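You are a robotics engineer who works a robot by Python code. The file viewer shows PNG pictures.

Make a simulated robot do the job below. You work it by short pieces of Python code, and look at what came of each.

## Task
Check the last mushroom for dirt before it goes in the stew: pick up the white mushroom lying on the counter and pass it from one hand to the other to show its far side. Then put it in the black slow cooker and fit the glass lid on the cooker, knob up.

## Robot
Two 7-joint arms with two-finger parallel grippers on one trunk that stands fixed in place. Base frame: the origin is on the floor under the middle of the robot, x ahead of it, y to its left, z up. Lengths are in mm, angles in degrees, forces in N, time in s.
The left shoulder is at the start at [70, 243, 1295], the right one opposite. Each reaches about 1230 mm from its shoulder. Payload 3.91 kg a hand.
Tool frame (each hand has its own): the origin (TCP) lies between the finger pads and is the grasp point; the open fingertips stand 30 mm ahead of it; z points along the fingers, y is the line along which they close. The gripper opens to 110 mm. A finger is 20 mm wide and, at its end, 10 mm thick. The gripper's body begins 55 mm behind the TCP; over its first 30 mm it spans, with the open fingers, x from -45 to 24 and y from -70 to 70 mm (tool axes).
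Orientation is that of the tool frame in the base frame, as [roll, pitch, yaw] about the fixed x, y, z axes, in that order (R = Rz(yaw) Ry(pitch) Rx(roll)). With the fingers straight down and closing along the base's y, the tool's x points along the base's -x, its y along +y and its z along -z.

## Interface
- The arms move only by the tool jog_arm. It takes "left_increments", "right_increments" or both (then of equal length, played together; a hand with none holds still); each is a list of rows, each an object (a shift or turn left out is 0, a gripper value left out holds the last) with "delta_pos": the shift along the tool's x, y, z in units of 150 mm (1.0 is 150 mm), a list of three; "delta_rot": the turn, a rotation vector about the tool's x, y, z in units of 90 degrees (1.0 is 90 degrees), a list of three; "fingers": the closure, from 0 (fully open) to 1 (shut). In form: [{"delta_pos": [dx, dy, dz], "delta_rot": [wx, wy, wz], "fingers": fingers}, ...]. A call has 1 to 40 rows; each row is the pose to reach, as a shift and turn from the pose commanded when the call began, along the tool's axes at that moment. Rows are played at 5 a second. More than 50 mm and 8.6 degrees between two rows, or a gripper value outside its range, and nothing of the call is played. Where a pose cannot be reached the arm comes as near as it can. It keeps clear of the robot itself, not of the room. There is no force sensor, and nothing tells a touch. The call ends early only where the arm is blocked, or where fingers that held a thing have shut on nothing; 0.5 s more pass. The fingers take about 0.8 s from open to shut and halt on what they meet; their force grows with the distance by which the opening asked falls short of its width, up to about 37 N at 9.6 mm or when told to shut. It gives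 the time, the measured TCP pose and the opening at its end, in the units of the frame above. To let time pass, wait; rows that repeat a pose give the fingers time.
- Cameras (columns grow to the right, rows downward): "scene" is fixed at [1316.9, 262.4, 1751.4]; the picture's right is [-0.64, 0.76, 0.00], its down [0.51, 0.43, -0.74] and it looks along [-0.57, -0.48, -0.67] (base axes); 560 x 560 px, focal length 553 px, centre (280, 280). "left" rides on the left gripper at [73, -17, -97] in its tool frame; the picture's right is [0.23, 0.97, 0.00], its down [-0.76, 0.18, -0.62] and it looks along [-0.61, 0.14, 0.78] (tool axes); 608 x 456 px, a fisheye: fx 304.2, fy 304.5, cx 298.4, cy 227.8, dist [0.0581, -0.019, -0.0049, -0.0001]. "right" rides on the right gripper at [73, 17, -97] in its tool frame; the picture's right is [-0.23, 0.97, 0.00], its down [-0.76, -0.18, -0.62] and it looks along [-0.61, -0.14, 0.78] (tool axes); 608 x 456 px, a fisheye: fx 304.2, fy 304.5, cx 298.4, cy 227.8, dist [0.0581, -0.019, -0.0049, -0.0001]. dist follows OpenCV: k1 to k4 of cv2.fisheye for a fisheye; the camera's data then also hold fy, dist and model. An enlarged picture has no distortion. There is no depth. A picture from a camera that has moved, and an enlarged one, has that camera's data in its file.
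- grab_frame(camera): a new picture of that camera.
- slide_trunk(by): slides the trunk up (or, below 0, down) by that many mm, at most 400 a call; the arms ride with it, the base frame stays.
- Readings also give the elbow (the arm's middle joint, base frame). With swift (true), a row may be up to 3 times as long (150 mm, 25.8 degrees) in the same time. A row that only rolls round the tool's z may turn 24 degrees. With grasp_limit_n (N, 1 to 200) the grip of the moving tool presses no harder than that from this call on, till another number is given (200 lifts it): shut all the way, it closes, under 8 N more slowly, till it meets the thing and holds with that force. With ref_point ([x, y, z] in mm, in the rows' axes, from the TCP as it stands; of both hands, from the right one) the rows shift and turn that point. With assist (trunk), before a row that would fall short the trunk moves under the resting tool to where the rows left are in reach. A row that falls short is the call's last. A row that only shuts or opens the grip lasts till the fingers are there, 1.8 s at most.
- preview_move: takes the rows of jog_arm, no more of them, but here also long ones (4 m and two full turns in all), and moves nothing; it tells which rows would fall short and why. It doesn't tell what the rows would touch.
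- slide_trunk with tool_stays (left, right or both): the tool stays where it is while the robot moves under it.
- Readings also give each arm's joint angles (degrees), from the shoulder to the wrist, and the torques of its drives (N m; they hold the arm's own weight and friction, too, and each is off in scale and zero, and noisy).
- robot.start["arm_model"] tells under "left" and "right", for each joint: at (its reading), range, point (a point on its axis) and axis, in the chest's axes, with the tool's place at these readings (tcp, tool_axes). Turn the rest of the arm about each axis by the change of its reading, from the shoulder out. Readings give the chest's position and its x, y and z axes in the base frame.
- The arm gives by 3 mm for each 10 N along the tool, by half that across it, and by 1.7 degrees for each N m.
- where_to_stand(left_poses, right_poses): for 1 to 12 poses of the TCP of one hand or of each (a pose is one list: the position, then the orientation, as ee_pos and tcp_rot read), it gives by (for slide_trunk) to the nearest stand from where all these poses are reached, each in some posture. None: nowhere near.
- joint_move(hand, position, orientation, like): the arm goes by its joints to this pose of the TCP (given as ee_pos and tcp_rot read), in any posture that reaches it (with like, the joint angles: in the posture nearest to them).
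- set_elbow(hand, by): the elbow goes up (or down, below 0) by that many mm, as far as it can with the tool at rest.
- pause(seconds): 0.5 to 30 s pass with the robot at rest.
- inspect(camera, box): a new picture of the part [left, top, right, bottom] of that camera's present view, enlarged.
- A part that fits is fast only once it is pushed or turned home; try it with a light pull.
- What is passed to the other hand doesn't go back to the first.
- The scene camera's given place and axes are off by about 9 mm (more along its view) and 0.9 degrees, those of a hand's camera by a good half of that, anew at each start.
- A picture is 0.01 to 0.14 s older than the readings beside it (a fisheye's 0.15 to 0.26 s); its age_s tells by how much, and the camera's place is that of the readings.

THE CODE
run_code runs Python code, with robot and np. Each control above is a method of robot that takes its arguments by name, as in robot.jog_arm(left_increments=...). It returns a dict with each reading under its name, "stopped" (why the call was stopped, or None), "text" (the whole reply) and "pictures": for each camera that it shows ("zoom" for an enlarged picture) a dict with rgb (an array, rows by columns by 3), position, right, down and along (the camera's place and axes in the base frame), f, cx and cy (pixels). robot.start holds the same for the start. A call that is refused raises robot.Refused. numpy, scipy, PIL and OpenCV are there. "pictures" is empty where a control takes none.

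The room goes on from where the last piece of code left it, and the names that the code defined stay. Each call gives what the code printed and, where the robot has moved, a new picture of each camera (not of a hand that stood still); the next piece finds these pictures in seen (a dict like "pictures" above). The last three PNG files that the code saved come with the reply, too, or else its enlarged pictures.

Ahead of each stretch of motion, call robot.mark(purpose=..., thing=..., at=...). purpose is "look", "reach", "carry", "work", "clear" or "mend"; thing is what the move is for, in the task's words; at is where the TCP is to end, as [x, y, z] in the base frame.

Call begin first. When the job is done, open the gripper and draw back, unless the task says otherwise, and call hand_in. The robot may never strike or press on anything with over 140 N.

Request:
begin()

```text
The code runs in /workdir/runs/start0.
time: 0.0
left_ee_pos: [542.6, 36.4, 1354.2]
left_tcp_rot: [179.9, 0.0, -179.8]
left_width: 109.9
left_joint angles: [112.5, 36.4, -83.2, 122.8, 116.0, -96.4, 89.0]
left_joint torques: [27.85, -3.71, 21.06, -8.67, 0.22, -0.01, -0.53]
left_elbow: [489.7, 532.2, 1474.5]
right_ee_pos: [414.4, -490.6, 1333.5]
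right_tcp_rot: [179.8, 0.0, -180.0]
right_width: 109.7
right_joint angles: [38.2, 110.4, -14.8, 134.1, 118.7, -95.7, 36.2]
right_joint torques: [4.1, 28.2, 14.39, -4.7, 0.2, 0.32, -0.22]
right_elbow: [-12.5, -753.7, 1457.7]
trunk travel left (down, up): [-740.0, 200.0]
chest position: [7.4, -3.4, 1293.8]
chest axes: [[1.0, 0.0002, -0.006], [-0.0002, 1.0, 0.0026], [0.006, -0.0026, 1.0]]
at 0 s; pictures: scene, right, left
```

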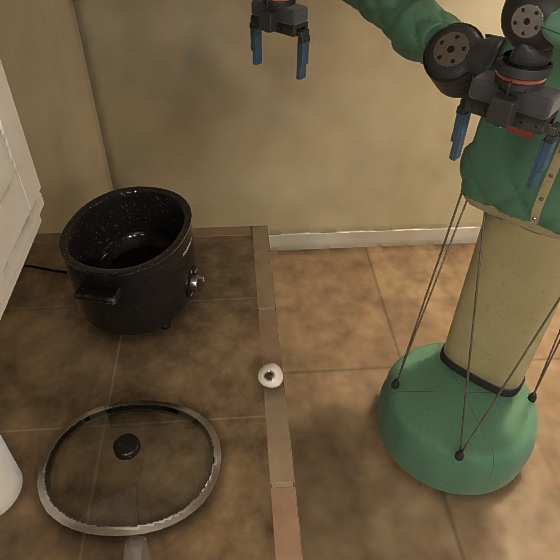

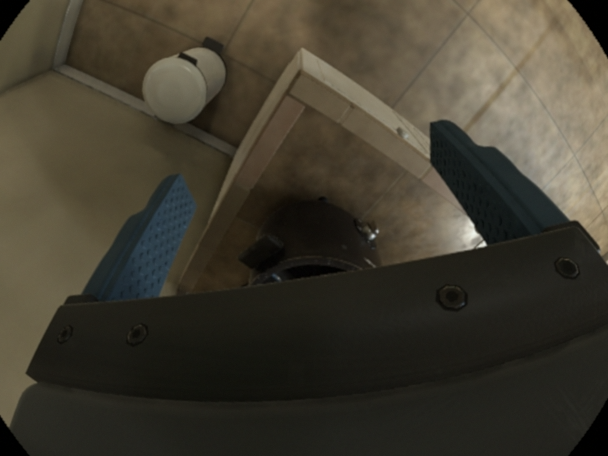

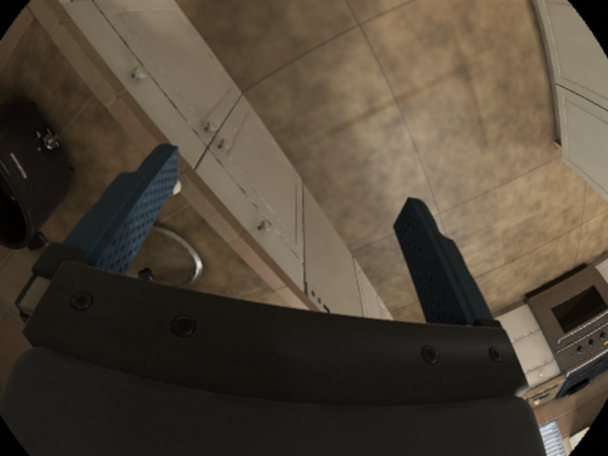

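```python
import json
from PIL import Image
S=robot.start
print(S.keys())
print(S['arm_model'])
for k,p in S['pictures'].items():
    print(k,{a:b for a,b in p.items() if a!='rgb'})
Z={}
for n,b in dict(m=[240,345,300,405],c=[45,170,225,350],l=[25,375,235,560]).items():
    r=robot.inspect(camera='scene',box=b)
    Z[n]=r['pictures']['zoom']
    print({a:b for a,b in Z[n].items() if a!='rgb'},Z[n]['rgb'].shape)
```

```text
dict_keys(['stopped', 'text', 'time', 'left_ee_pos', 'left_tcp_rot', 'left_width', 'left_joint angles', 'left_joint torques', 'left_elbow', 'right_ee_pos', 'right_tcp_rot', 'right_width', 'right_joint angles', 'right_joint torques', 'right_elbow', 'trunk travel left (down, up)', 'chest position', 'chest axes', 'pictures', 'arm_model'])
{'left': {'at': [112.49, 36.42, -83.24, 122.78, 115.97, -96.42, 89.01], 'range': [[-66.0, 170.0], [-23.0, 147.0], [-147.0, 147.0], [2.0, 144.0], [-164.0, 164.0], [-115.0, 115.0], [-172.0, 172.0]], 'point': [[62.2, 159.3, 0.7], [62.2, 245.9, 0.5], [182.5, 342.4, 50.9], [481.8, 537.8, 181.1], [517.6, 381.7, 216.4], [523.3, 44.6, 256.1], [524.0, 44.3, 201.1]], 'axis': [[0.0, -1.0, 0.0026], [-0.3881, 0.0024, 0.9216], [-0.7416, -0.5945, -0.3108], [0.4499, -0.0971, -0.8878], [-0.0169, 0.993, -0.1172], [-0.9998, -0.0184, -0.0114], [-0.0115, 0.0052, 0.9999]], 'slides': [False, False, False, False, False, False, False], 'tcp': [525.5, 43.6, 66.1], 'tool_axes': [[-0.9999, -0.0011, -0.0115], [-0.0011, 1.0, -0.0052], [0.0115, -0.0052, -0.9999]]}, 'right': {'at': [38.19, 110.4, -14.85, 134.1, 118.71, -95.73, 36.21], 'range': [[-66.0, 170.0], [-23.0, 147.0], [-147.0, 147.0], [2.0, 144.0], [-164.0, 164.0], [-115.0, 115.0], [-172.0, 172.0]], 'point': [[62.2, -152.5, 1.5], [62.2, -239.1, 1.7], [27.0, -391.0, 46.4], [-21.6, -748.9, 165.9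], [124.0, -682.1, 200.9], [396.1, -482.4, 237.0], [396.7, -482.6, 182.0]], 'axis': [[0.0, -1.0, 0.0026], [-0.7822, -0.0016, -0.623], [-0.2172, -0.9366, 0.2751], [-0.364, 0.3392, 0.8674], [0.8016, 0.5884, 0.1063], [0.5909, -0.8067, 0.0096], [0.0109, -0.0039, -0.9999]], 'slides': [False, False, False, False, False, False, False], 'tcp': [398.2, -483.1, 47.0], 'tool_axes': [[-0.9999, -0.0003, -0.0109], [-0.0003, 1.0, -0.0039], [0.0109, -0.0039, -0.9999]]}}
scene {'position': array([1316.9,  262.4, 1751.4]), 'right': array([-0.6447,  0.7644,  0.    ]), 'down': array([ 0.5102,  0.4303, -0.7447]), 'along': array([-0.5692, -0.4801, -0.6674]), 'f': 552.8, 'cx': 280.0, 'cy': 280.0, 'age_s': 0.025}
right {'position': array([ 340.6, -473.1, 1430. ]), 'right': array([0.2271, 0.9739, 0.0011]), 'down': array([ 0.7627, -0.1786,  0.6216]), 'along': array([ 0.6056, -0.1403, -0.7833]), 'f': 304.2, 'cx': 298.4, 'cy': 227.8, 'fy': 304.5, 'dist': array([ 0.0581, -0.019 , -0.0049, -0.0001]), 'model': 'fisheye', 'age_s': 0.218}
left {'position': array([ 467.7,   19.9, 1450.8]), 'right': array([-0.2287,  0.9734,  0.0019]), 'down': array([0.7619, 0.1778, 0.6228]), 'along': array([ 0.6059,  0.1439, -0.7824]), 'f': 304.2, 'cx': 298.4, 'cy': 227.8, 'fy': 304.5, 'dist': array([ 0.0581, -0.019 , -0.0049, -0.0001]), 'model': 'fisheye', 'age_s': 0.219}
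{'position': array([1316.9,  262.4, 1751.4]), 'right': array([-0.6447,  0.7644,  0.    ]), 'down': array([ 0.5102,  0.4303, -0.7447]), 'along': array([-0.5692, -0.4801, -0.6674]), 'f': 5159.5, 'cx': 373.3, 'cy': -606.7, 'age_s': 0.025} (560, 560, 3)
{'position': array([1316.9,  262.4, 1751.4]), 'right': array([-0.6447,  0.7644,  0.    ]), 'down': array([ 0.5102,  0.4303, -0.7447]), 'along': array([-0.5692, -0.4801, -0.6674]), 'f': 1719.8, 'cx': 731.1, 'cy': 342.2, 'age_s': 0.025} (560, 560, 3)
{'position': array([1316.9,  262.4, 1751.4]), 'right': array([-0.6447,  0.7644,  0.    ]), 'down': array([ 0.5102,  0.4303, -0.7447]), 'along': array([-0.5692, -0.4801, -0.6674]), 'f': 1474.2, 'cx': 680.0, 'cy': -186.7, 'age_s': 0.025} (560, 560, 3)
at 0 s; pictures: 002_zoom.png, 003_zoom.png, 004_zoom.png
```

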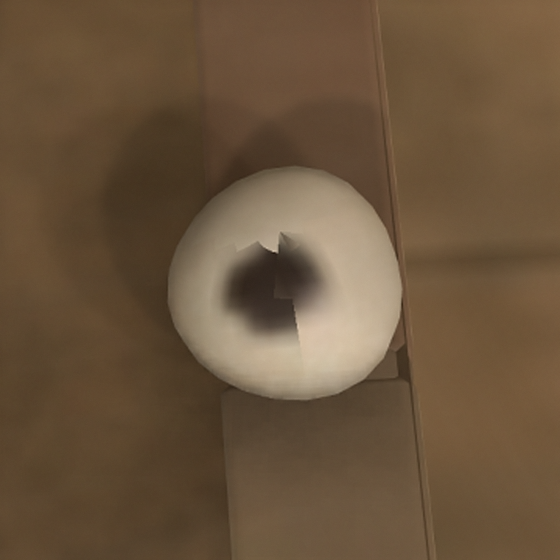

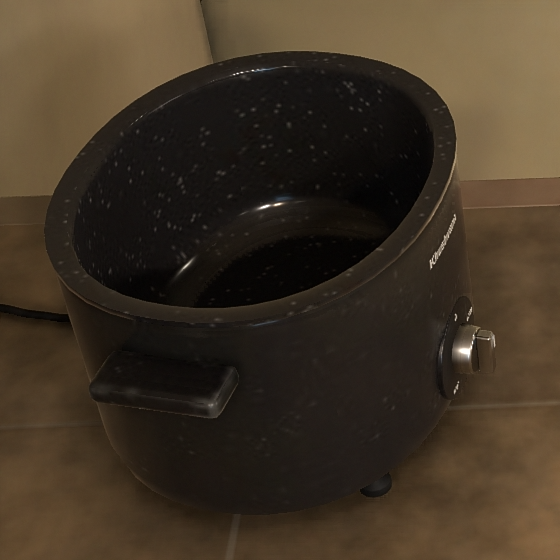

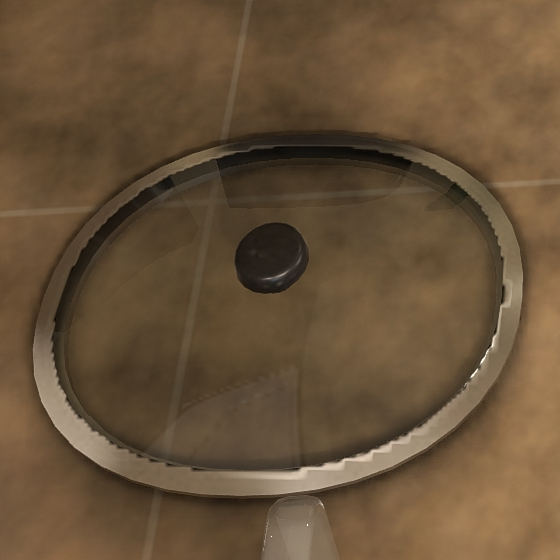

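```python
import cv2
from scipy.spatial.transform import Rotation as Rot
def ray(p,u,v):
    if p.get('model')=='fisheye':
        K=np.array([[p['f'],0,p['cx']],[0,p['fy'],p['cy']],[0,0,1]])
        x,y=cv2.fisheye.undistortPoints(np.array([[[u,v]]],float),K,np.array(p['dist'],float))[0,0]
    else:
        x=(u-p['cx'])/p['f'];y=(v-p['cy'])/p.get('fy',p['f'])
    d=x*np.array(p['right'])+y*np.array(p['down'])+np.array(p['along'])
    return np.array(p['position'],float),d/np.linalg.norm(d)
def proj(p,P):
    P=np.atleast_2d(np.array(P,float))-p['position']
    c=np.stack([P@p['right'],P@p['down'],P@p['along']],1)
    if p.get('model')=='fisheye':
        r=np.hypot(c[:,0],c[:,1]);th=np.arctan2(r,c[:,2]);k=p['dist']
        td=th*(1+k[0]*th**2+k[1]*th**4+k[2]*th**6+k[3]*th**8)
        return np.stack([p['cx']+p['f']*td*c[:,0]/r,p['cy']+p['fy']*td*c[:,1]/r],1)
    return np.stack([p['cx']+p['f']*c[:,0]/c[:,2],p['cy']+p.get('fy',p['f'])*c[:,1]/c[:,2]],1)
def atz(p,u,v,z):
    o,d=ray(p,u,v);return o+d*(z-o[2])/d[2]
def tri(*obs):
    A=np.zeros((3,3));b=np.zeros(3);R=[]
    for p,u,v in obs:
        o,d=ray(p,u,v);M=np.eye(3)-np.outer(d,d);A+=M;b+=M@o;R.append((o,M))
    X=np.linalg.solve(A,b)
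    return X,[float(np.linalg.norm(M@(X-o))) for o,M in R]
np.set_printoptions(precision=1,suppress=True)
P0=S['pictures']
for n,c,b in [('l1','left',[0,60,200,260]),('l2','left',[110,160,250,300]),('r1','right',[220,30,490,300])]:
    Z[n]=robot.inspect(camera=c,box=b)['pictures']['zoom']
    print({a:b for a,b in Z[n].items() if a!='rgb'},Z[n]['rgb'].shape)
```

```text
{'position': array([ 467.7,   19.9, 1450.8]), 'right': array([-0.2,  1. ,  0. ]), 'down': array([0.8, 0.2, 0.6]), 'along': array([ 0.6,  0.1, -0.8]), 'f': 457.1, 'cx': 760.6, 'cy': 482.9, 'age_s': 0.219} (608, 608, 3)
{'position': array([ 467.7,   19.9, 1450.8]), 'right': array([-0.2,  1. ,  0. ]), 'down': array([0.8, 0.2, 0.6]), 'along': array([ 0.6,  0.1, -0.8]), 'f': 1107.3, 'cx': 785.4, 'cy': 294.4, 'age_s': 0.219} (608, 608, 3)
{'position': array([ 340.6, -473.1, 1430. ]), 'right': array([0.2, 1. , 0. ]), 'down': array([ 0.8, -0.2,  0.6]), 'along': array([ 0.6, -0.1, -0.8]), 'f': 534.3, 'cx': 160.2, 'cy': 461.6, 'age_s': 0.218} (608, 608, 3)
at 0 s; pictures: 005_zoom.png, 006_zoom.png, 007_zoom.png
```

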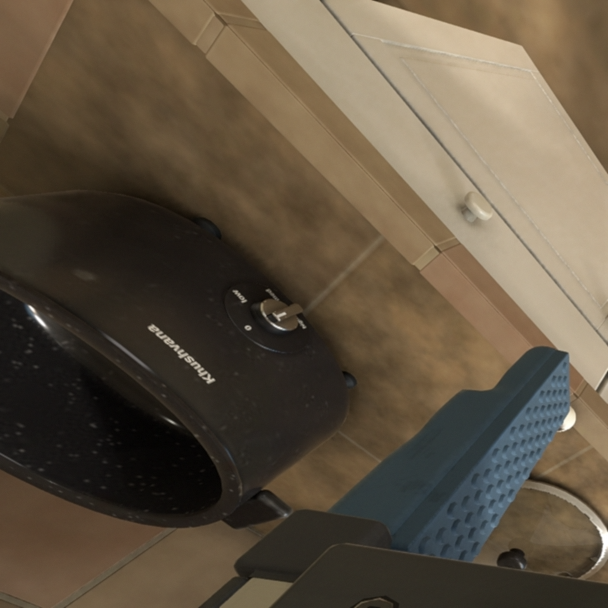

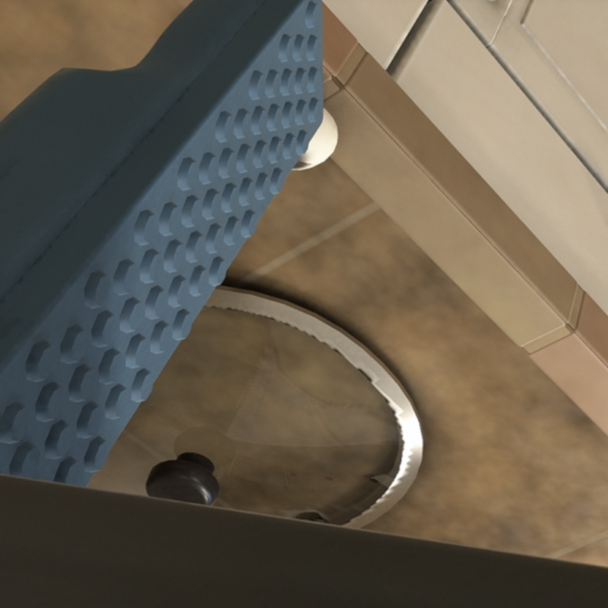

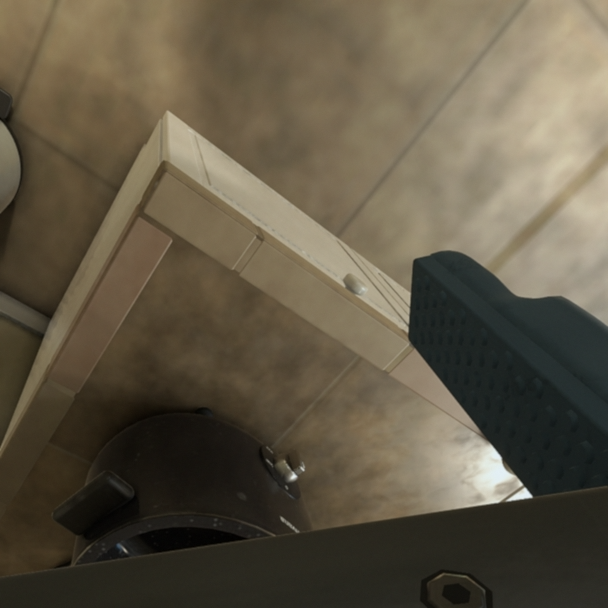

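```python
sc=P0['scene']
print('knob',tri((Z['l'],271,253),(Z['l2'],182,485)))
print('mush',tri((Z['m'],285,283),(Z['l2'],303,135)))
print('joint near mush',tri((Z['m'],405,380),(Z['l2'],342,87)))
print('joint2',tri((sc,293,484),(Z['l2'],572,329)), tri((sc,271,486),(Z['l2'],529,353)))
print('joint0',tri((sc,259,309),(Z['l1'],416,267),(Z['r1'],386,371)))
print('dial',tri((Z['c'],487,350),(Z['l1'],289,314),(Z['r1'],297,465)))
print('corner',tri((sc,267,226),(Z['r1'],163,163)))
for n,b in dict(e=[230,210,330,330],e2=[230,440,330,540],w=[0,380,180,560]).items():
    Z[n]=robot.inspect(camera='scene',box=b)['pictures']['zoom']
```

```text
knob (array([1103.1, -243.1,  952.6]), [0.6978453267240887, 0.6978453267240539])
mush (array([ 828.7, -168.6,  924.3]), [3.934410035863822, 3.9344100358638934])
joint near mush (array([ 812.3, -154. ,  892.2]), [0.5978100638102997, 0.5978100638103359])
joint2 (array([957.5, -10.1, 897. ]), [2.4500355591969307, 2.4500355591969827]) (array([983.9, -35.3, 898.2]), [2.1582570806228487, 2.158257080622876])
joint0 (array([ 683.5, -311.8,  907.5]), [15.739023703239658, 9.010856651935931, 17.23473391115517])
dial (array([ 746. , -421.5,  960.7]), [13.050358598502378, 9.620462372695473, 13.618448315074101])
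corner (array([ 436.6, -503.1,  892.2]), [16.47724591368463, 16.4772459136847])
at 0 s; pictures: 008_zoom.png, 009_zoom.png, 010_zoom.png
```

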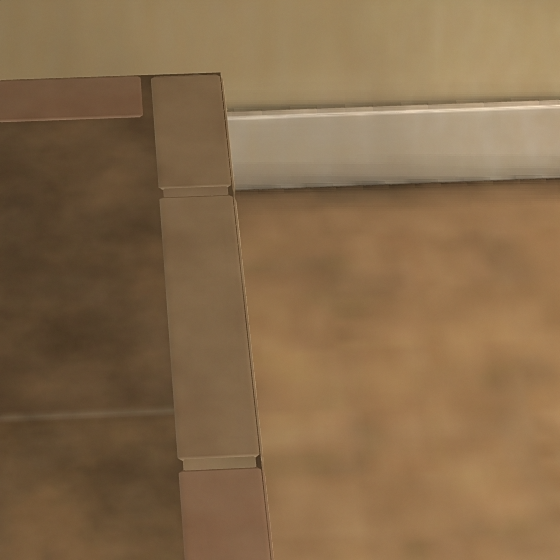

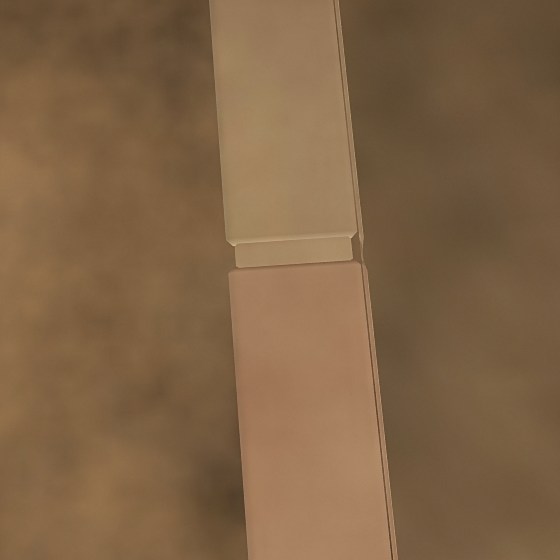

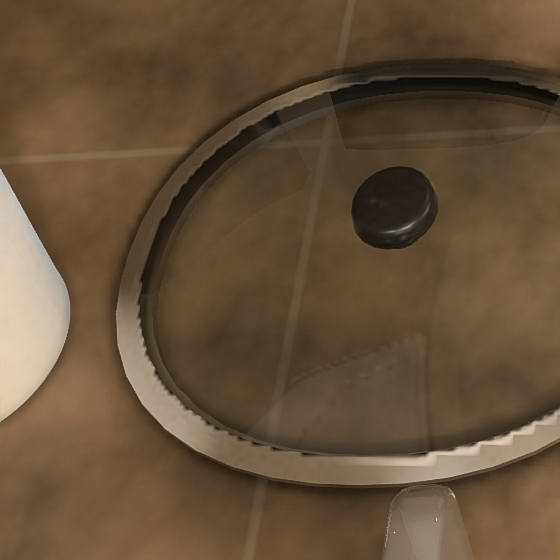

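```python
for n,b in dict(fr=[235,0,325,90],fl=[435,70,560,195],cab=[0,0,330,330]).items():
    Z[n]=robot.inspect(camera='scene',box=b)['pictures']['zoom']
def pose(r,h):
    return np.array(r[h+'_ee_pos'],float),Rot.from_euler('xyz',r[h+'_tcp_rot'],degrees=True).as_matrix()
for h,n in (('right','fr'),('left','fl')):
    p,R=pose(S,h)
    for sy in (-1,1):
        print(h,sy,[ (sx,yy,proj(Z[n],p+R@[sx*10,sy*yy,30])[0]) for sx in(-1,1) for yy in (55,65)])
```

```text
right -1 [(-1, 55, array([158.6, 391.3])), (-1, 65, array([137.2, 384.5])), (1, 55, array([196.6, 375. ])), (1, 65, array([175.2, 368.3]))]
right 1 [(-1, 55, array([406.3, 470.2])), (-1, 65, array([429.9, 477.8])), (1, 55, array([443.5, 452.4])), (1, 65, array([467.1, 459.8]))]
left -1 [(-1, 55, array([110.6, 383.1])), (-1, 65, array([ 84. , 373.9])), (1, 55, array([136.7, 361.2])), (1, 65, array([110.3, 352.3]))]
left 1 [(-1, 55, array([423.8, 491.6])), (-1, 65, array([454.3, 502.1])), (1, 55, array([447.2, 466.7])), (1, 65, array([477.4, 477. ]))]
at 0 s; pictures: 011_zoom.png, 012_zoom.png, 013_zoom.png
```

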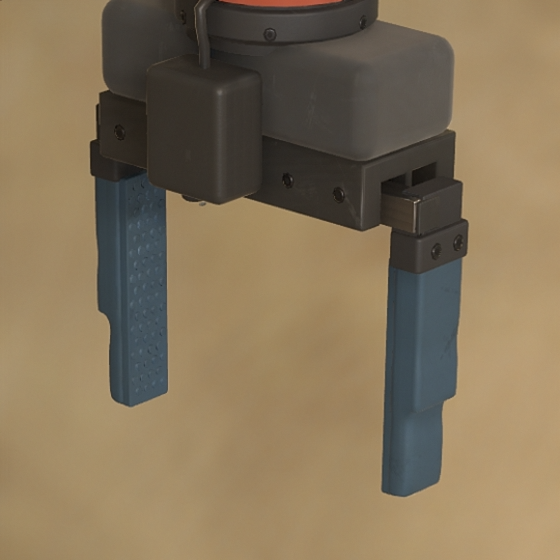

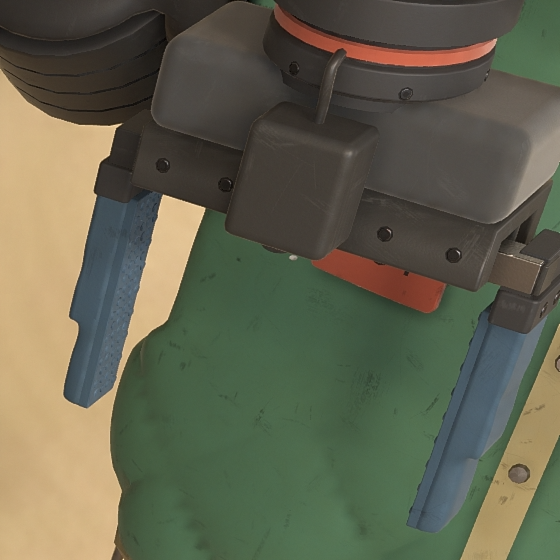

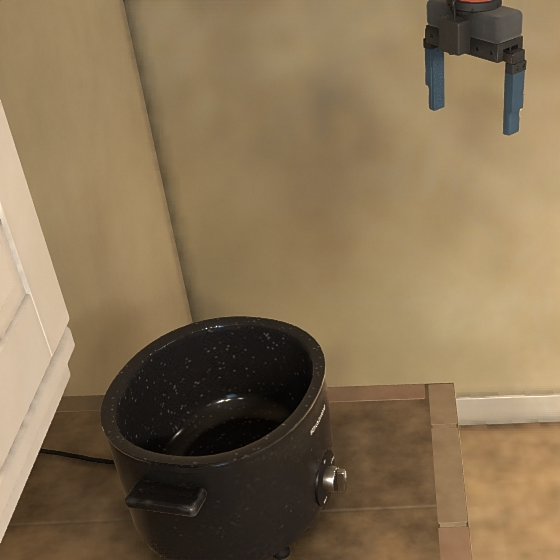

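```python
ims=[]
for n,c,b in [('lfa','left',[130,125,210,205]),('lfb','left',[375,180,455,260]),('rfa','right',[135,160,215,240]),('rfb','right',[410,105,490,185])]:
    Z[n]=robot.inspect(camera=c,box=b)['pictures']['zoom']
    p,R=pose(S,c); sy=-1 if n[-1]=='a' else 1
    im=np.clip(255*(Z[n]['rgb']/255.)**0.6,0,255).astype(np.uint8).copy()
    for sx in (-1,1):
        for yy in (55,65):
            q=proj(Z[n],p+R@[sx*10,sy*yy,30])[0]
            print(n,sx,yy,q)
            cv2.circle(im,(int(q[0]),int(q[1])),3,(255,0,0),-1)
    ims.append(im)
Image.fromarray(np.hstack(ims[:2])).save('a.png');Image.fromarray(np.hstack(ims[2:])).save('b.png')
```

```text
lfa -1 55 [433.2 462.3]
lfa -1 65 [302.  437.3]
lfa 1 55 [429.6 228.3]
lfa 1 65 [286.3 198.5]
lfb -1 55 [110.3 341.2]
lfb -1 65 [225.1 363.1]
lfb 1 55 [221.9 134.4]
lfb 1 65 [344.9 160. ]
rfa -1 55 [526.3 476.8]
rfa -1 65 [415.3 498.1]
rfa 1 55 [416.  275.7]
rfa 1 65 [297.  300.7]
rfb -1 55 [  1.6 578.5]
rfb -1 65 [119.9 555.8]
rfb 1 55 [  3.1 366.8]
rfb 1 65 [132.3 339.7]
at 0 s; pictures: a.png, b.png
```

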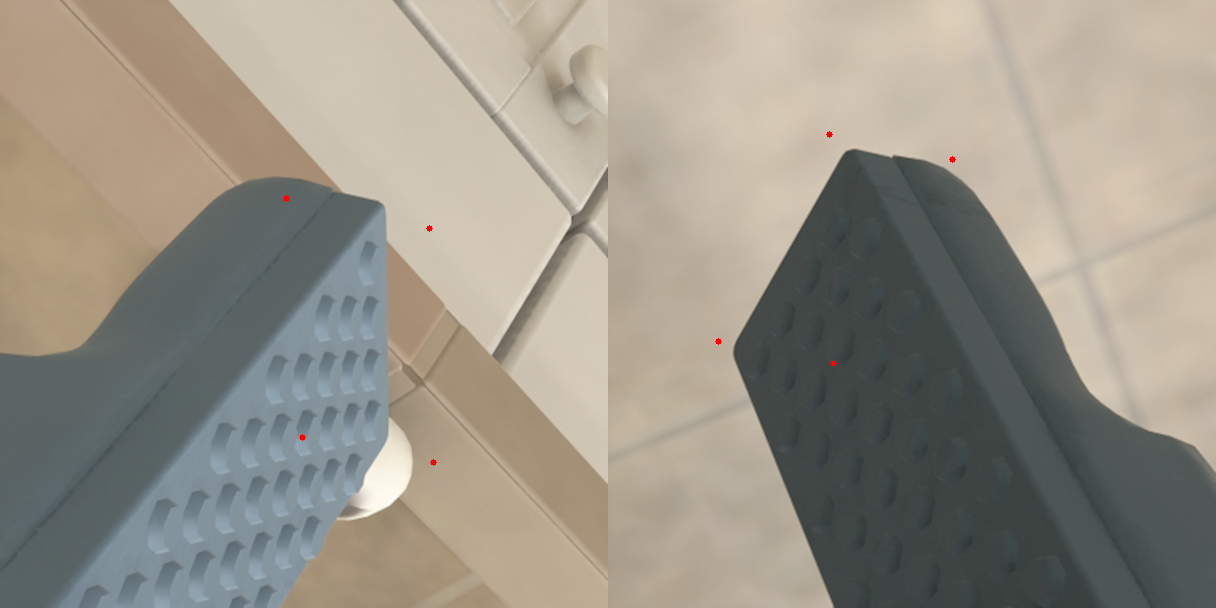

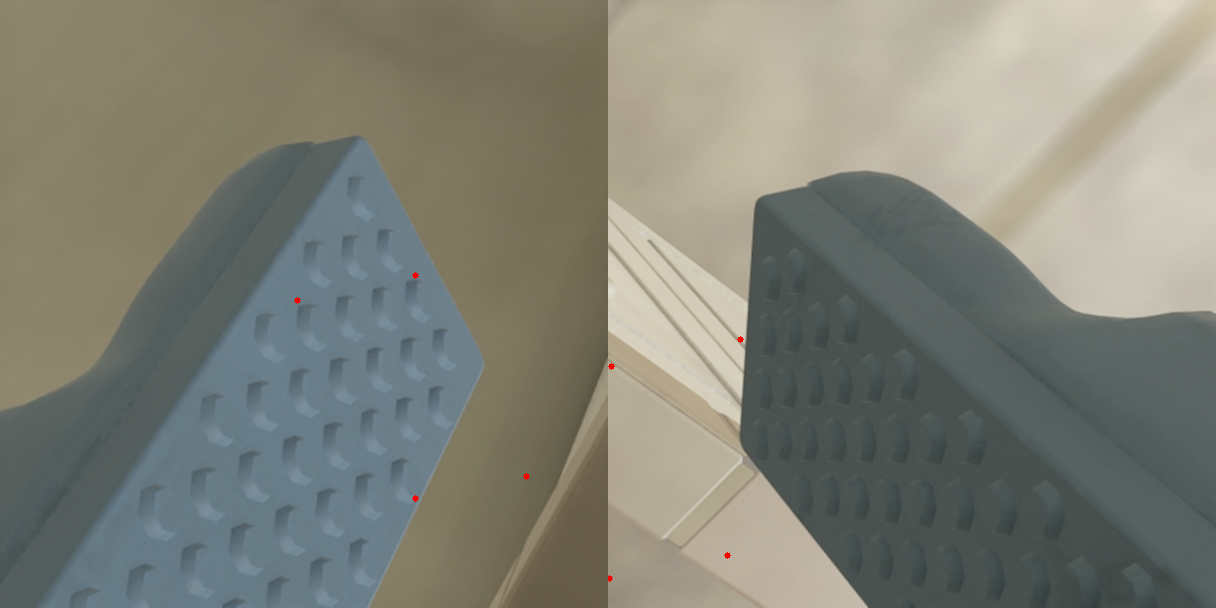

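```python
def gam(a,g=0.6): return np.clip(255*(a/255.)**g,0,255).astype(np.uint8).copy()
def zoom(n,c,b):
    Z[n]=robot.inspect(camera=c,box=[int(v) for v in b])['pictures']['zoom'];Z[n]['cam']=c;return Z[n]
def grid(im,step=100):
    im=im.copy()
    for k in range(0,im.shape[1],step):
        for j in range(0,im.shape[0],step):
            cv2.drawMarker(im,(k,j),(0,255,255),cv2.MARKER_CROSS,7,1)
    return im
def sheet(names,fn,g=0.7):
    ims=[grid(gam(Z[n]['rgb'],g)) for n in names]
    H=max(i.shape[0] for i in ims)
    ims=[np.pad(i,((0,H-i.shape[0]),(0,(-i.shape[1])%100),(0,0))) for i in ims]
    Image.fromarray(np.hstack(ims)).save(fn);print(fn,[i.shape for i in ims])
zoom('lj0','left',[75,60,155,140]);zoom('lj2','left',[200,205,270,275])
zoom('rc','right',[275,50,375,150]);zoom('rd','right',[335,200,405,270])
zoom('ld','left',[5,115,75,185]);zoom('sd','scene',[160,230,230,300])
sheet(['lj0','lj2'],'a.png');sheet(['rc','rd'],'b.png');sheet(['ld','sd'],'c.png')
```

```text
a.png [(608, 700, 3), (608, 700, 3)]
b.png [(608, 700, 3), (608, 700, 3)]
c.png [(608, 700, 3), (608, 600, 3)]
at 0 s; pictures: a.png, b.png, c.png
```

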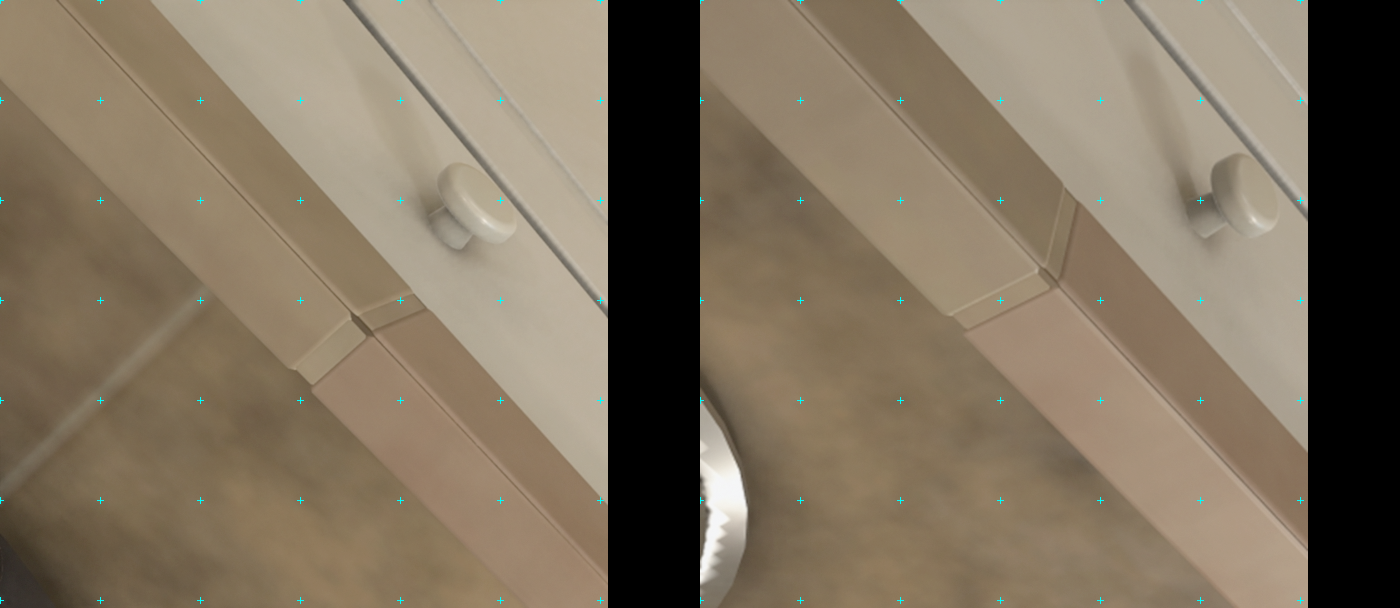

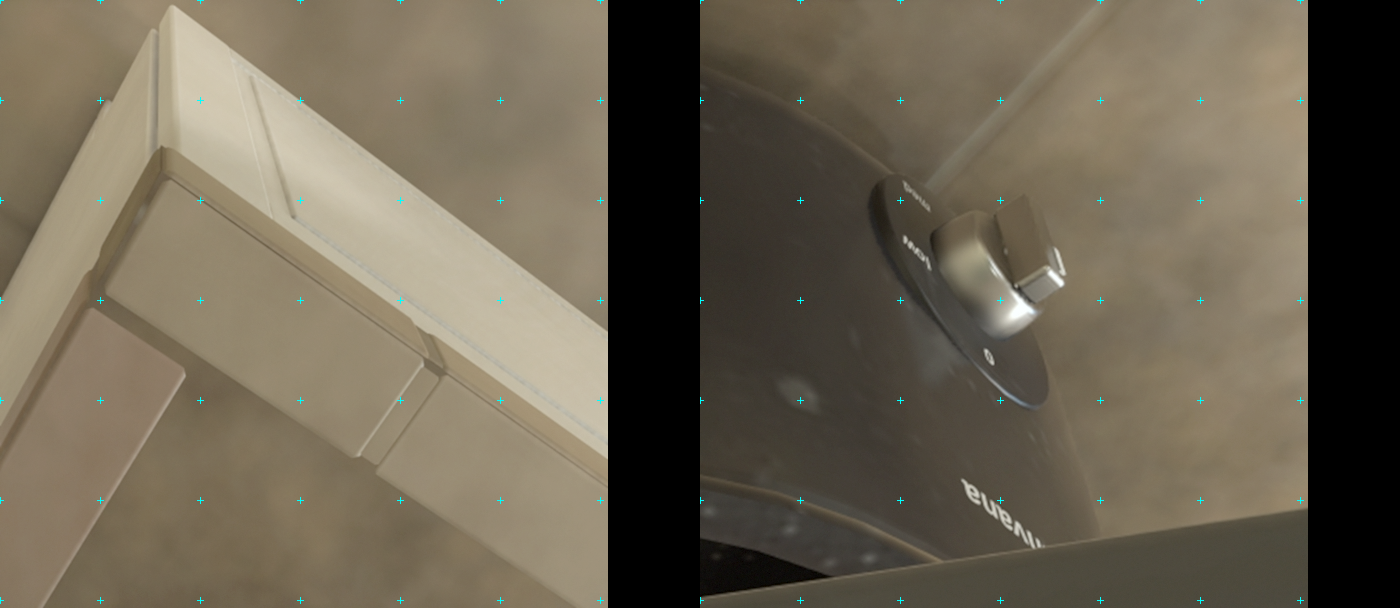

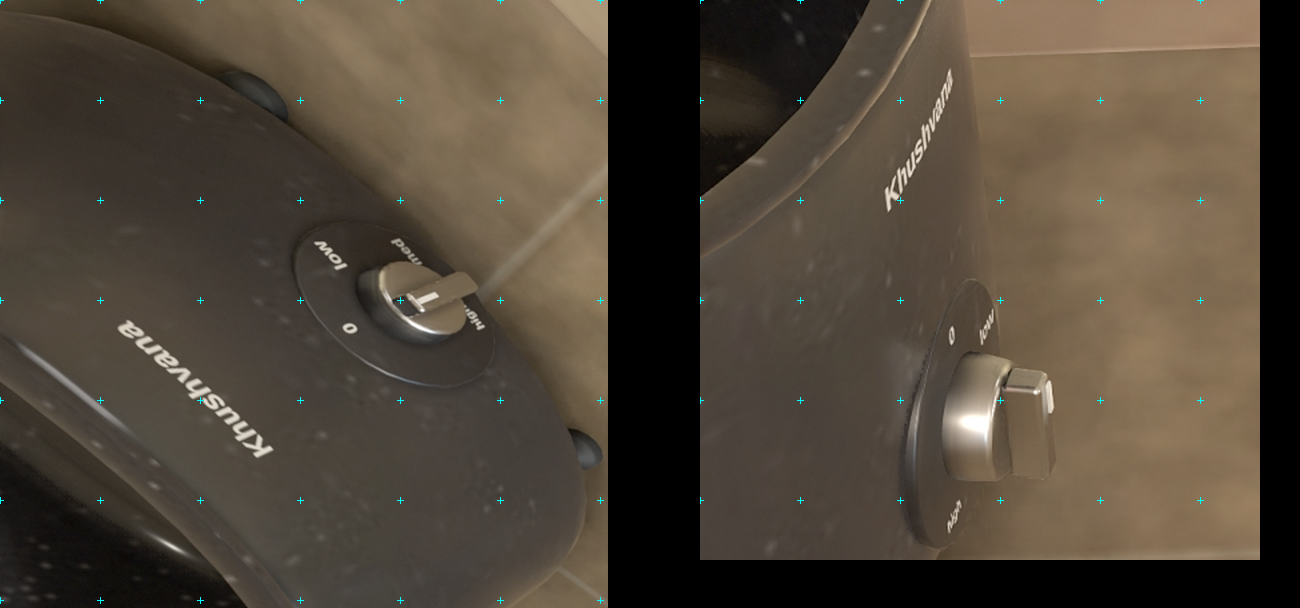

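```python
from scipy.optimize import least_squares
for n in 'm c l e e2 w fr fl cab'.split(): Z[n]['cam']='scene'
for n in 'l1 l2 lfa lfb'.split(): Z[n]['cam']='left'
for n in 'r1 rfa rfb'.split(): Z[n]['cam']='right'
for c in P0: Z['0'+c]=dict(P0[c],cam=c)
CAL={c:np.zeros(6) for c in('scene','left','right')}
def cor(p,cal=None):
    if isinstance(p,str): p=Z[p]
    k=(cal or CAL)[p['cam']]
    R=np.stack([p['right'],p['down'],p['along']],1)
    U,_,V=np.linalg.svd(R);R=U@V
    R2=R@Rot.from_rotvec(np.radians(k[3:])).as_matrix()
    q=dict(p);q['position']=p['position']+R@k[:3];q['right'],q['down'],q['along']=R2.T
    return q
pl,Rl=pose(S,'left');pr,Rr=pose(S,'right')
KN=[ # known points: pic,u,v,P,sigma mm
('lfa',386,201,pl+Rl@[10,-54.95,30],.4),('lfa',388,440,pl+Rl@[-10,-54.95,30],.4),
('lfb',240,147,pl+Rl@[10,54.95,30],.4),('lfb',124,352,pl+Rl@[-10,54.95,30],.4),
('rfa',361,133,pr+Rr@[10,-54.95,30],.4),('rfa',486,365,pr+Rr@[-10,-54.95,30],.4),
('rfb',149,196,pr+Rr@[10,54.95,30],.4),('rfb',132,445,pr+Rr@[-10,54.95,30],.4),
('fr',130,407,pr+Rr@[-10,-55,30],1.5),('fr',167,392,pr+Rr@[10,-55,30],1.5),('fr',382,492,pr+Rr@[-10,55,30],1.5),
('fl',87,409,pl+Rl@[-10,-55,30],1.5),('fl',113,388,pl+Rl@[10,-55,30],1.5),('fl',406,526,pl+Rl@[-10,55,30],1.5)]
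FE={'zero':[('rd',289,356),('ld',350,328),('sd',252,336)],
'low':[('rd',217,252),('ld',331,255),('sd',287,329)],
'a':[('rd',272,492),('ld',129,330),('sd',249,82)],
'K':[('ld',258,447),('sd',190,196)],
'j0i':[('lj0',312,389),('e',179,473),('rfb',72,547)],
'j0o':[('lj0',372,336),('e',261,469),('rfb',147,473)],
'j2i':[('lj2',265,333),('e2',229,271)],
'j2o':[('lj2',358,286),('e2',362,263)],
'j1o':[('lfa',424,388),('m',410,380)],
'jmi':[('rc',376,473),('e',160,198)],
'jmo':[('rc',443,375),('e',233,195)],
'pk':[('rc',186,376),('e',142,117)],
'co':[('rc',168,177),('e',219,74)],
}
def angres(p,u,v,P):
    o,d=ray(p,u,v);w=P-o;n=np.linalg.norm(w);e=np.cross(d,w/n)
    return e,n
def BA(plane=('j0i','j0o','j2i','j2o','j1o','jmi','jmo','pk','co')):
    names=list(FE);cams=list(CAL)
    x0=np.concatenate([CAL[c] for c in cams]+[tri(*[(cor(n),u,v) for n,u,v in FE[k]])[0] for k in names])
    def f(x):
        cal={c:x[6*i:6*i+6] for i,c in enumerate(cams)};r=[];C={}
        g=lambda n:C.setdefault(n,None) or C.__setitem__(n,cor(n,cal)) or C[n]
        for c in cams:
            s=np.array([7,7,12,.7,.7,.7])*(1 if c=='scene' else .6);r+=list(cal[c]/s)
        for n,u,v,P,s in KN:
            e,d=angres(g(n),u,v,P);r+=list(e*d/s)
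        X=dict(zip(names,x[18:].reshape(-1,3)))
        for k in names:
            for n,u,v in FE[k]:
                e,d=angres(g(n),u,v,X[k]);r+=list(e/(0.0007 if Z[n]['cam']=='scene' else np.hypot(0.002,0.5/d)))
        zs=np.array([X[k][2] for k in plane]);r+=list((zs-zs.mean())/0.7)
        return np.array(r)
    s=least_squares(f,x0)
    for i,c in enumerate(cams): CAL[c]=s.x[6*i:6*i+6];print(c,np.round(CAL[c],2).tolist())
    X=dict(zip(names,s.x[18:].reshape(-1,3)))
    print('cost',s.cost,len(s.fun))
    for k in names: print(k,X[k],np.round(tri(*[(cor(n),u,v) for n,u,v in FE[k]])[1],1))
    return X
X=BA()
print('knob',tri((cor('l'),271,253),(cor('l2'),182,485)))
print('mush',tri((cor('m'),285,283),(cor('lfa'),355,463)))
```

```text
scene [6.36, -3.98, 11.26, 0.28, 0.4, -0.64]
left [0.12, -1.08, 6.4, -0.26, 0.33, -0.72]
right [-2.95, 6.64, 17.8, -0.38, -0.02, -0.12]
cost 16.13301648888505 162
zero [ 753.4 -434.6  995. ] [0.3 0.1 0.3]
low [ 731.5 -447.3  976.2] [0.2 0.2 0.2]
a [ 733.4 -448.4 1059.3] [0.4 0.2 0.2]
K [ 775.2 -424.7 1060.2] [0.1 0.1]
j0i [ 688.7 -307.   915. ] [0.3 0.9 1.1]
j0o [ 663.  -281.2  915.1] [0.3 0.9 1.2]
j2i [972.8 -25.4 915.2] [0.3 0.3]
j2o [946.3   1.5 915.1] [0.3 0.3]
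j1o [ 804.5 -139.8  915.4] [0.1 0.1]
jmi [ 547.2 -448.   915.3] [0.1 0.1]
jmo [ 520.5 -422.1  915.2] [0.5 0.5]
pk [ 502.3 -502.4  915.2] [0.5 0.5]
co [ 446.  -496.3  915.3] [0.3 0.3]
knob (array([1088.2, -225.8,  969.6]), [1.2821763129304573, 1.2821763129305102])
mush (array([ 820.4, -155.5,  944.8]), [3.410484732495412, 3.410484732495352])
at 0 s; pictures: none, as the robot has not moved
```

```python
zoom('c2','scene',[55,165,200,310]);zoom('lc','left',[0,140,120,260]);zoom('rcc','right',[232,190,387,345])
sheet(['c2'],'a.png',0.5);sheet(['lc','rcc'],'b.png',0.5);sheet(['l'],'c.png',0.7)
```

```text
a.png [(560, 600, 3)]
b.png [(608, 700, 3), (608, 700, 3)]
c.png [(560, 600, 3)]
at 0 s; pictures: a.png, b.png, c.png
```

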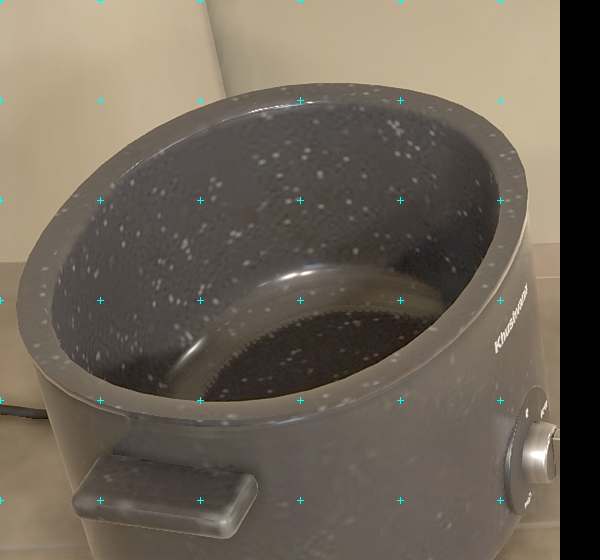

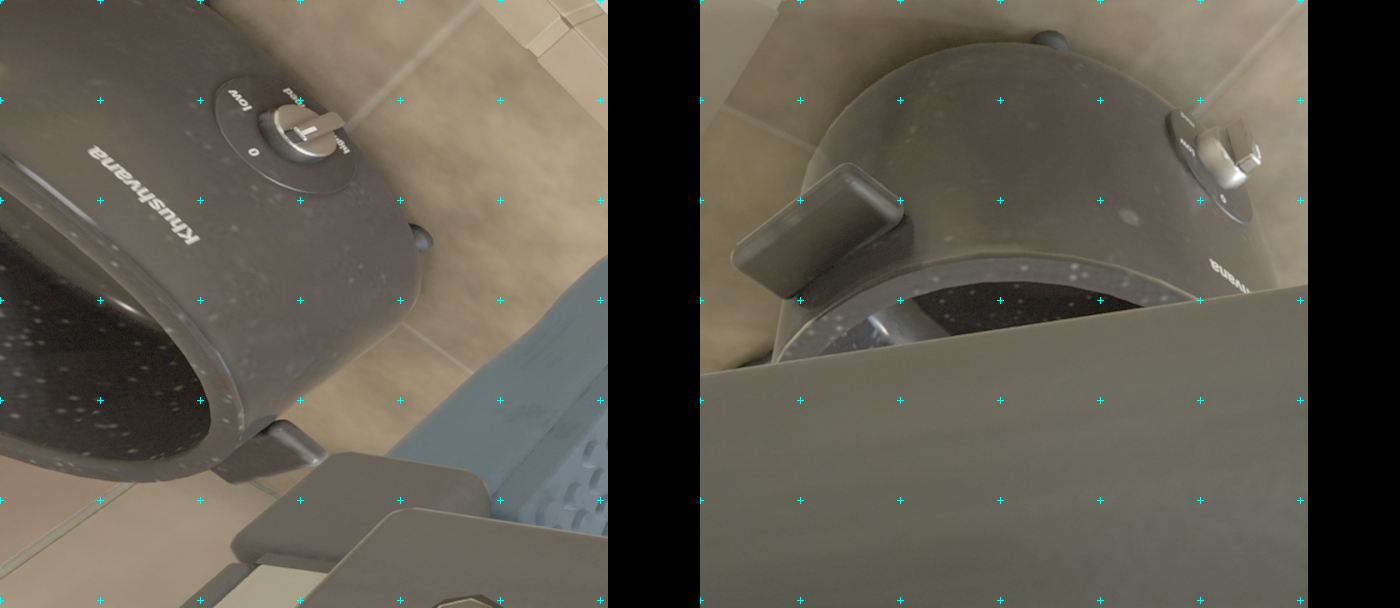

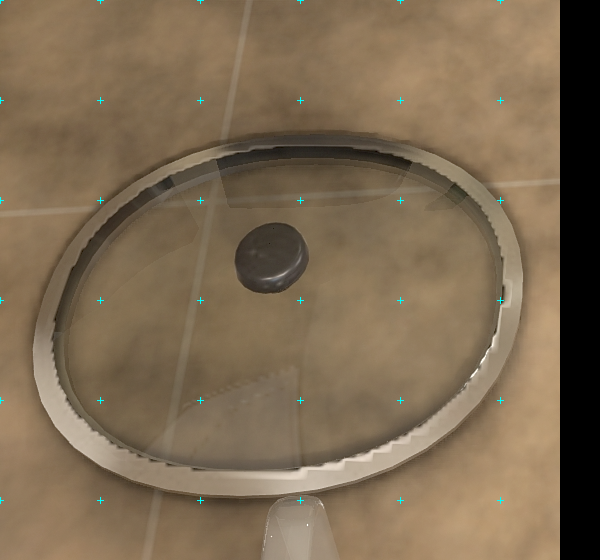

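```python
def ell(x,t):
    c,s=np.cos(np.radians(x[5])),np.sin(np.radians(x[5]))
    a=x[3]*np.cos(t);b=x[4]*np.sin(t)
    return np.stack([x[0]+c*a-s*b,x[1]+s*a+c*b,0*t+x[2]],1)
def fitell(obs,x0,fixz=False):
    def f(x):
        r=[]
        c,s=np.cos(np.radians(x[5])),np.sin(np.radians(x[5]))
        for n,pts in obs.items():
            p=cor(n)
            for u,v in pts:
                P=atz(p,u,v,x[2])-x[:3];a=c*P[0]+s*P[1];b=-s*P[0]+c*P[1]
                r.append(np.hypot(a,b)*(1-1/np.hypot(a/x[3],b/x[4])))
        if fixz:r.append(100*(x[2]-x0[2]))
        return np.array(r)
    s=least_squares(f,x0);print(s.x,'res',s.fun);return s.x
inner={'c2':[(52,310),(60,268),(100,203),(150,159),(200,130),(270,106),(340,101),(400,109),(450,129),(485,162),(499,205),(488,255),(450,307),(400,348),(350,373),(300,390),(220,402),(150,397),(100,379),(65,350)],
'lc':[(0,198),(60,243),(100,273),(150,320),(190,370),(210,415),(195,448),(140,462),(70,454),(0,433)],
'rcc':[(140,335),(200,301),(250,286),(320,281),(400,292),(440,305)]}
outer={'c2':[(17,310),(32,255),(70,196),(130,141),(200,105),(270,86),(330,83),(400,89),(460,107),(505,138),(527,190),(520,240),(490,293),(440,345),(380,385),(300,412),(220,421),(140,415),(80,396),(35,362)],
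'lc':[(0,167),(100,238),(180,312),(230,380),(244,425),(210,470),(140,482),(60,474),(0,456)],
'rcc':[(85,350),(130,305),(200,270),(300,254),(400,265),(490,296)]}
Ei=fitell(inner,[820,-520,1090,130,100,30]);Eo=fitell(outer,[820,-520,1090,130,100,30])
lido={'l':[(33,350),(45,292),(80,232),(130,186),(200,150),(300,134),(380,141),(450,166),(500,208),(523,275),(512,340),(470,405),(400,461),(330,488),(250,497),(170,489),(100,461),(52,412)],
'l2':[(220,286),(280,300),(340,328),(390,372),(415,410),(423,445),(412,485),(380,515)]}
El=fitell(lido,[1088,-225,925,140,110,-45])
El2=fitell(lido,[1088,-225,924,140,110,-45],True)
```

```text
[ 813.9 -540.5 1093.1  132.9  105.7   29. ] res [ 1.5 -0.3 -0.7  0.2  1.3  1.8 -2.  -3.3 -1.9  0.2  2.   2.6  2.1  2.1
  0.5 -0.6 -1.8 -1.   0.4  2.1 -7.2 -6.5 -3.6 -1.1  1.2  3.4  1.3 -1.2
 -1.2 -1.8 -0.7  0.   1.9  3.1  3.6  3.1]
[ 814.  -540.1 1095.1  149.   124.7   30.6] res [ 0.  -3.1 -3.1  0.8  2.7  2.1 -2.3 -3.5 -1.8  0.2 -1.1 -2.4 -3.1 -1.5
  1.  -0.3 -2.6 -2.5 -0.8  1.  -3.7 -0.   2.5  3.8  3.6 -1.4 -1.3  3.8
  3.4 -1.2  0.3  2.8  4.   2.6  0.9]
[1089.1 -226.4  922.7  147.6  123.   -51.4] res [ 0.6 -1.1 -0.4  1.   1.5 -1.9 -2.1 -0.2  1.2 -0.9 -2.1 -2.2 -0.3 -0.5
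 -1.8 -1.1  0.3  0.6  1.7  1.5  0.6 -1.4  0.2  2.1  3.4  1.3]
[1089.1 -225.6  924.   147.7  122.7  -50.6] res [ 0.4 -1.2 -0.3  1.2  1.6 -2.  -2.6 -1.   0.3 -1.6 -2.4 -2.1  0.1 -0.
 -1.4 -0.9  0.4  0.5  2.7  2.4  1.2 -1.1  0.3  2.   2.9  0.5 -0. ]
at 0 s; pictures: none, as the robot has not moved
```

```python
from scipy.spatial.transform import Slerp, RotationSpline
from scipy.interpolate import CubicSpline, PchipInterpolator
LAST=S
CMD={h:pose(S,h) for h in('left','right')}
GR={'left':0.,'right':0.}
def Rd(yaw): return Rot.from_euler('xyz',[180,0,180+yaw],degrees=True).as_matrix()
def eul(R): return Rot.from_matrix(R).as_euler('xyz',degrees=True)
def rv(axis,deg): a=np.array(axis,float);return Rot.from_rotvec(a/np.linalg.norm(a)*np.radians(deg)).as_matrix()
def unit(a): a=np.array(a,float);return a/np.linalg.norm(a)
def fz(z,xh):
    z=unit(z);x=unit(np.array(xh,float)-z*np.dot(xh,z));return np.stack([x,np.cross(z,x),z],1)
def wf(w): return float(np.clip(1-w/110.,0,1))
def dense(h,wps,v,w,blend=40,start=None):
    # polyline through the waypoints, corners rounded; measured in rows at full speed
    P=[start or CMD[h]]+[(np.array(p,float),R) for p,R in wps]
    L=[max(np.linalg.norm(b[0]-a[0])/v,np.degrees(Rot.from_matrix(a[1].T@b[1]).magnitude())/w,1e-3) for a,b in zip(P,P[1:])]
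    T=np.r_[0,np.cumsum(L)];pos=np.array([p for p,_ in P]);sl=Slerp(T,Rot.from_matrix([R for _,R in P]))
    lin=lambda t:(np.array([np.interp(t,T,pos[:,k]) for k in range(3)]),sl(np.clip(t,0,T[-1])))
    mix=lambda a,b,s:(a[0]*(1-s)+b[0]*s,a[1]*Rot.from_rotvec((a[1].inv()*b[1]).as_rotvec()*s))
    def at(t):
        for i in range(1,len(T)-1):
            b=min(blend/v,L[i-1]/2,L[i]/2)
            if abs(t-T[i])<b:
                s=(t-T[i]+b)/(2*b);A,B,C=lin(T[i]-b),lin(T[i]),lin(T[i]+b)
                q=mix(mix(A,B,s),mix(B,C,s),s);return q[0],q[1].as_matrix()
        q=lin(t);return q[0],q[1].as_matrix()
    return at,T[-1]
def prof(n,ramp=3):
    k=np.arange(n);vv=np.minimum(1,np.minimum(k+.7,n-k-.5)/ramp);return np.cumsum(vv)/vv.sum(),vv.max()/vv.sum()
def plan(v=42,w=7.8,blend=40,g={},**hands):
    D={h:dense(h,wps,v,w,blend) for h,wps in hands.items()}
    Tm=max(d[1] for d in D.values());n=2
    while prof(n)[1]*Tm>1:n+=1
    s=prof(n)[0];rows={};PP={}
    for h,(at,T) in D.items():
        p0,R0=CMD[h];rows[h+'_increments']=[];PP[h]=[]
        for i,k in enumerate(s):
            p,R=at(k*T);PP[h].append((p,R))
            r={'delta_pos':(R0.T@(p-p0)/150).tolist(),'delta_rot':(Rot.from_matrix(R0.T@R).as_rotvec(degrees=True)/90).tolist()}
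            if h in g and i>=n//3: r['fingers']=g[h]
            rows[h+'_increments'].append(r)
    return rows,PP
def report(r):
    global LAST;LAST=r
    print('stopped:',r['stopped'],'t',r['time'],'chest',r.get('chest position'))
    for h in('left','right'):
        print(h,r[h+'_ee_pos'],r[h+'_tcp_rot'],'w',r[h+'_width'],'q',r[h+'_joint angles'],'elbow',r[h+'_elbow'],'tq',r[h+'_joint torques'],'err',np.array(r[h+'_ee_pos'])-CMD[h][0])
def go(extra={},**k):
    rows,PP=plan(**k)
    r=robot.jog_arm(**rows,**extra)
    for h in PP: CMD[h]=PP[h][-1] if not r['stopped'] else pose(r,h)
    report(r)
    if r['stopped']:print(r['text'])
    return r
def pv(**k):
    rows,PP=plan(**k);r=robot.preview_move(**rows);print([len(x) for x in rows.values()],r['text']);return PP
def grip(h,f,n=1,**extra):
    r=robot.jog_arm(**{h+'_increments':[{'fingers':f}]*n},**extra);report(r);return r
print(atz(cor('m'),285,283,937))
PP=pv(left=[([815,-160,1060],Rd(40))],g={'left':wf(85)})
```

```text
[ 815.2 -163.4  937. ]
[14] every row is in reach
at 0 s; pictures: scene
```

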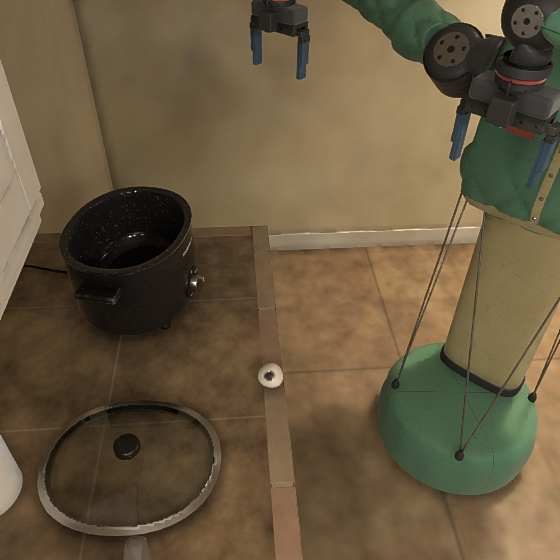

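```python
robot.mark(purpose='reach',thing='white mushroom',at=[816,-162,1025])
r=go(left=[([816,-162,1025],Rd(40))],g={'left':wf(85)})
def snap(n,c):
    Z[n]=dict(robot.grab_frame(camera=c)['pictures'][c],cam=c);return Z[n]
def zat(n,c,P,half):
    p=snap('_'+c,c);u,v=proj(cor(p),P)[0];H,W=p['rgb'].shape[:2]
    u=np.clip(u,half,W-half);v=np.clip(v,half,H-half)
    return zoom(n,c,[u-half,v-half,u+half,v+half])
zat('lm','left',[816,-162,938],60);zat('sm','scene',[816,-162,938],22)
sheet(['lm','sm'],'a.png',1)
```

```text
stopped: None t 4.0 chest [10.8, -5.0, 1294.7]
left [813.9, -160.6, 1025.8] [-179.7, -0.2, -140.0] w 84.7 q [91.7, 9.7, -100.3, 81.0, 93.1, -79.7, 110.8] elbow [607.1, 296.1, 1308.2] tq [38.11, 2.4, 22.82, -0.67, 0.18, 0.0, -0.44] err [-2.1  1.4  0.8]
right [414.6, -490.6, 1333.4] [179.8, 0.0, -180.0] w 109.7 q [38.1, 110.4, -14.4, 134.4, 119.0, -95.8, 36.6] elbow [-15.2, -754.1, 1459.7] tq [4.35, 28.12, 13.78, -4.38, 0.32, 0.42, -0.06] err [ 0.2  0.  -0.1]
a.png [(608, 700, 3), (608, 600, 3)]
at 4 s; pictures: scene, left, a.png
```

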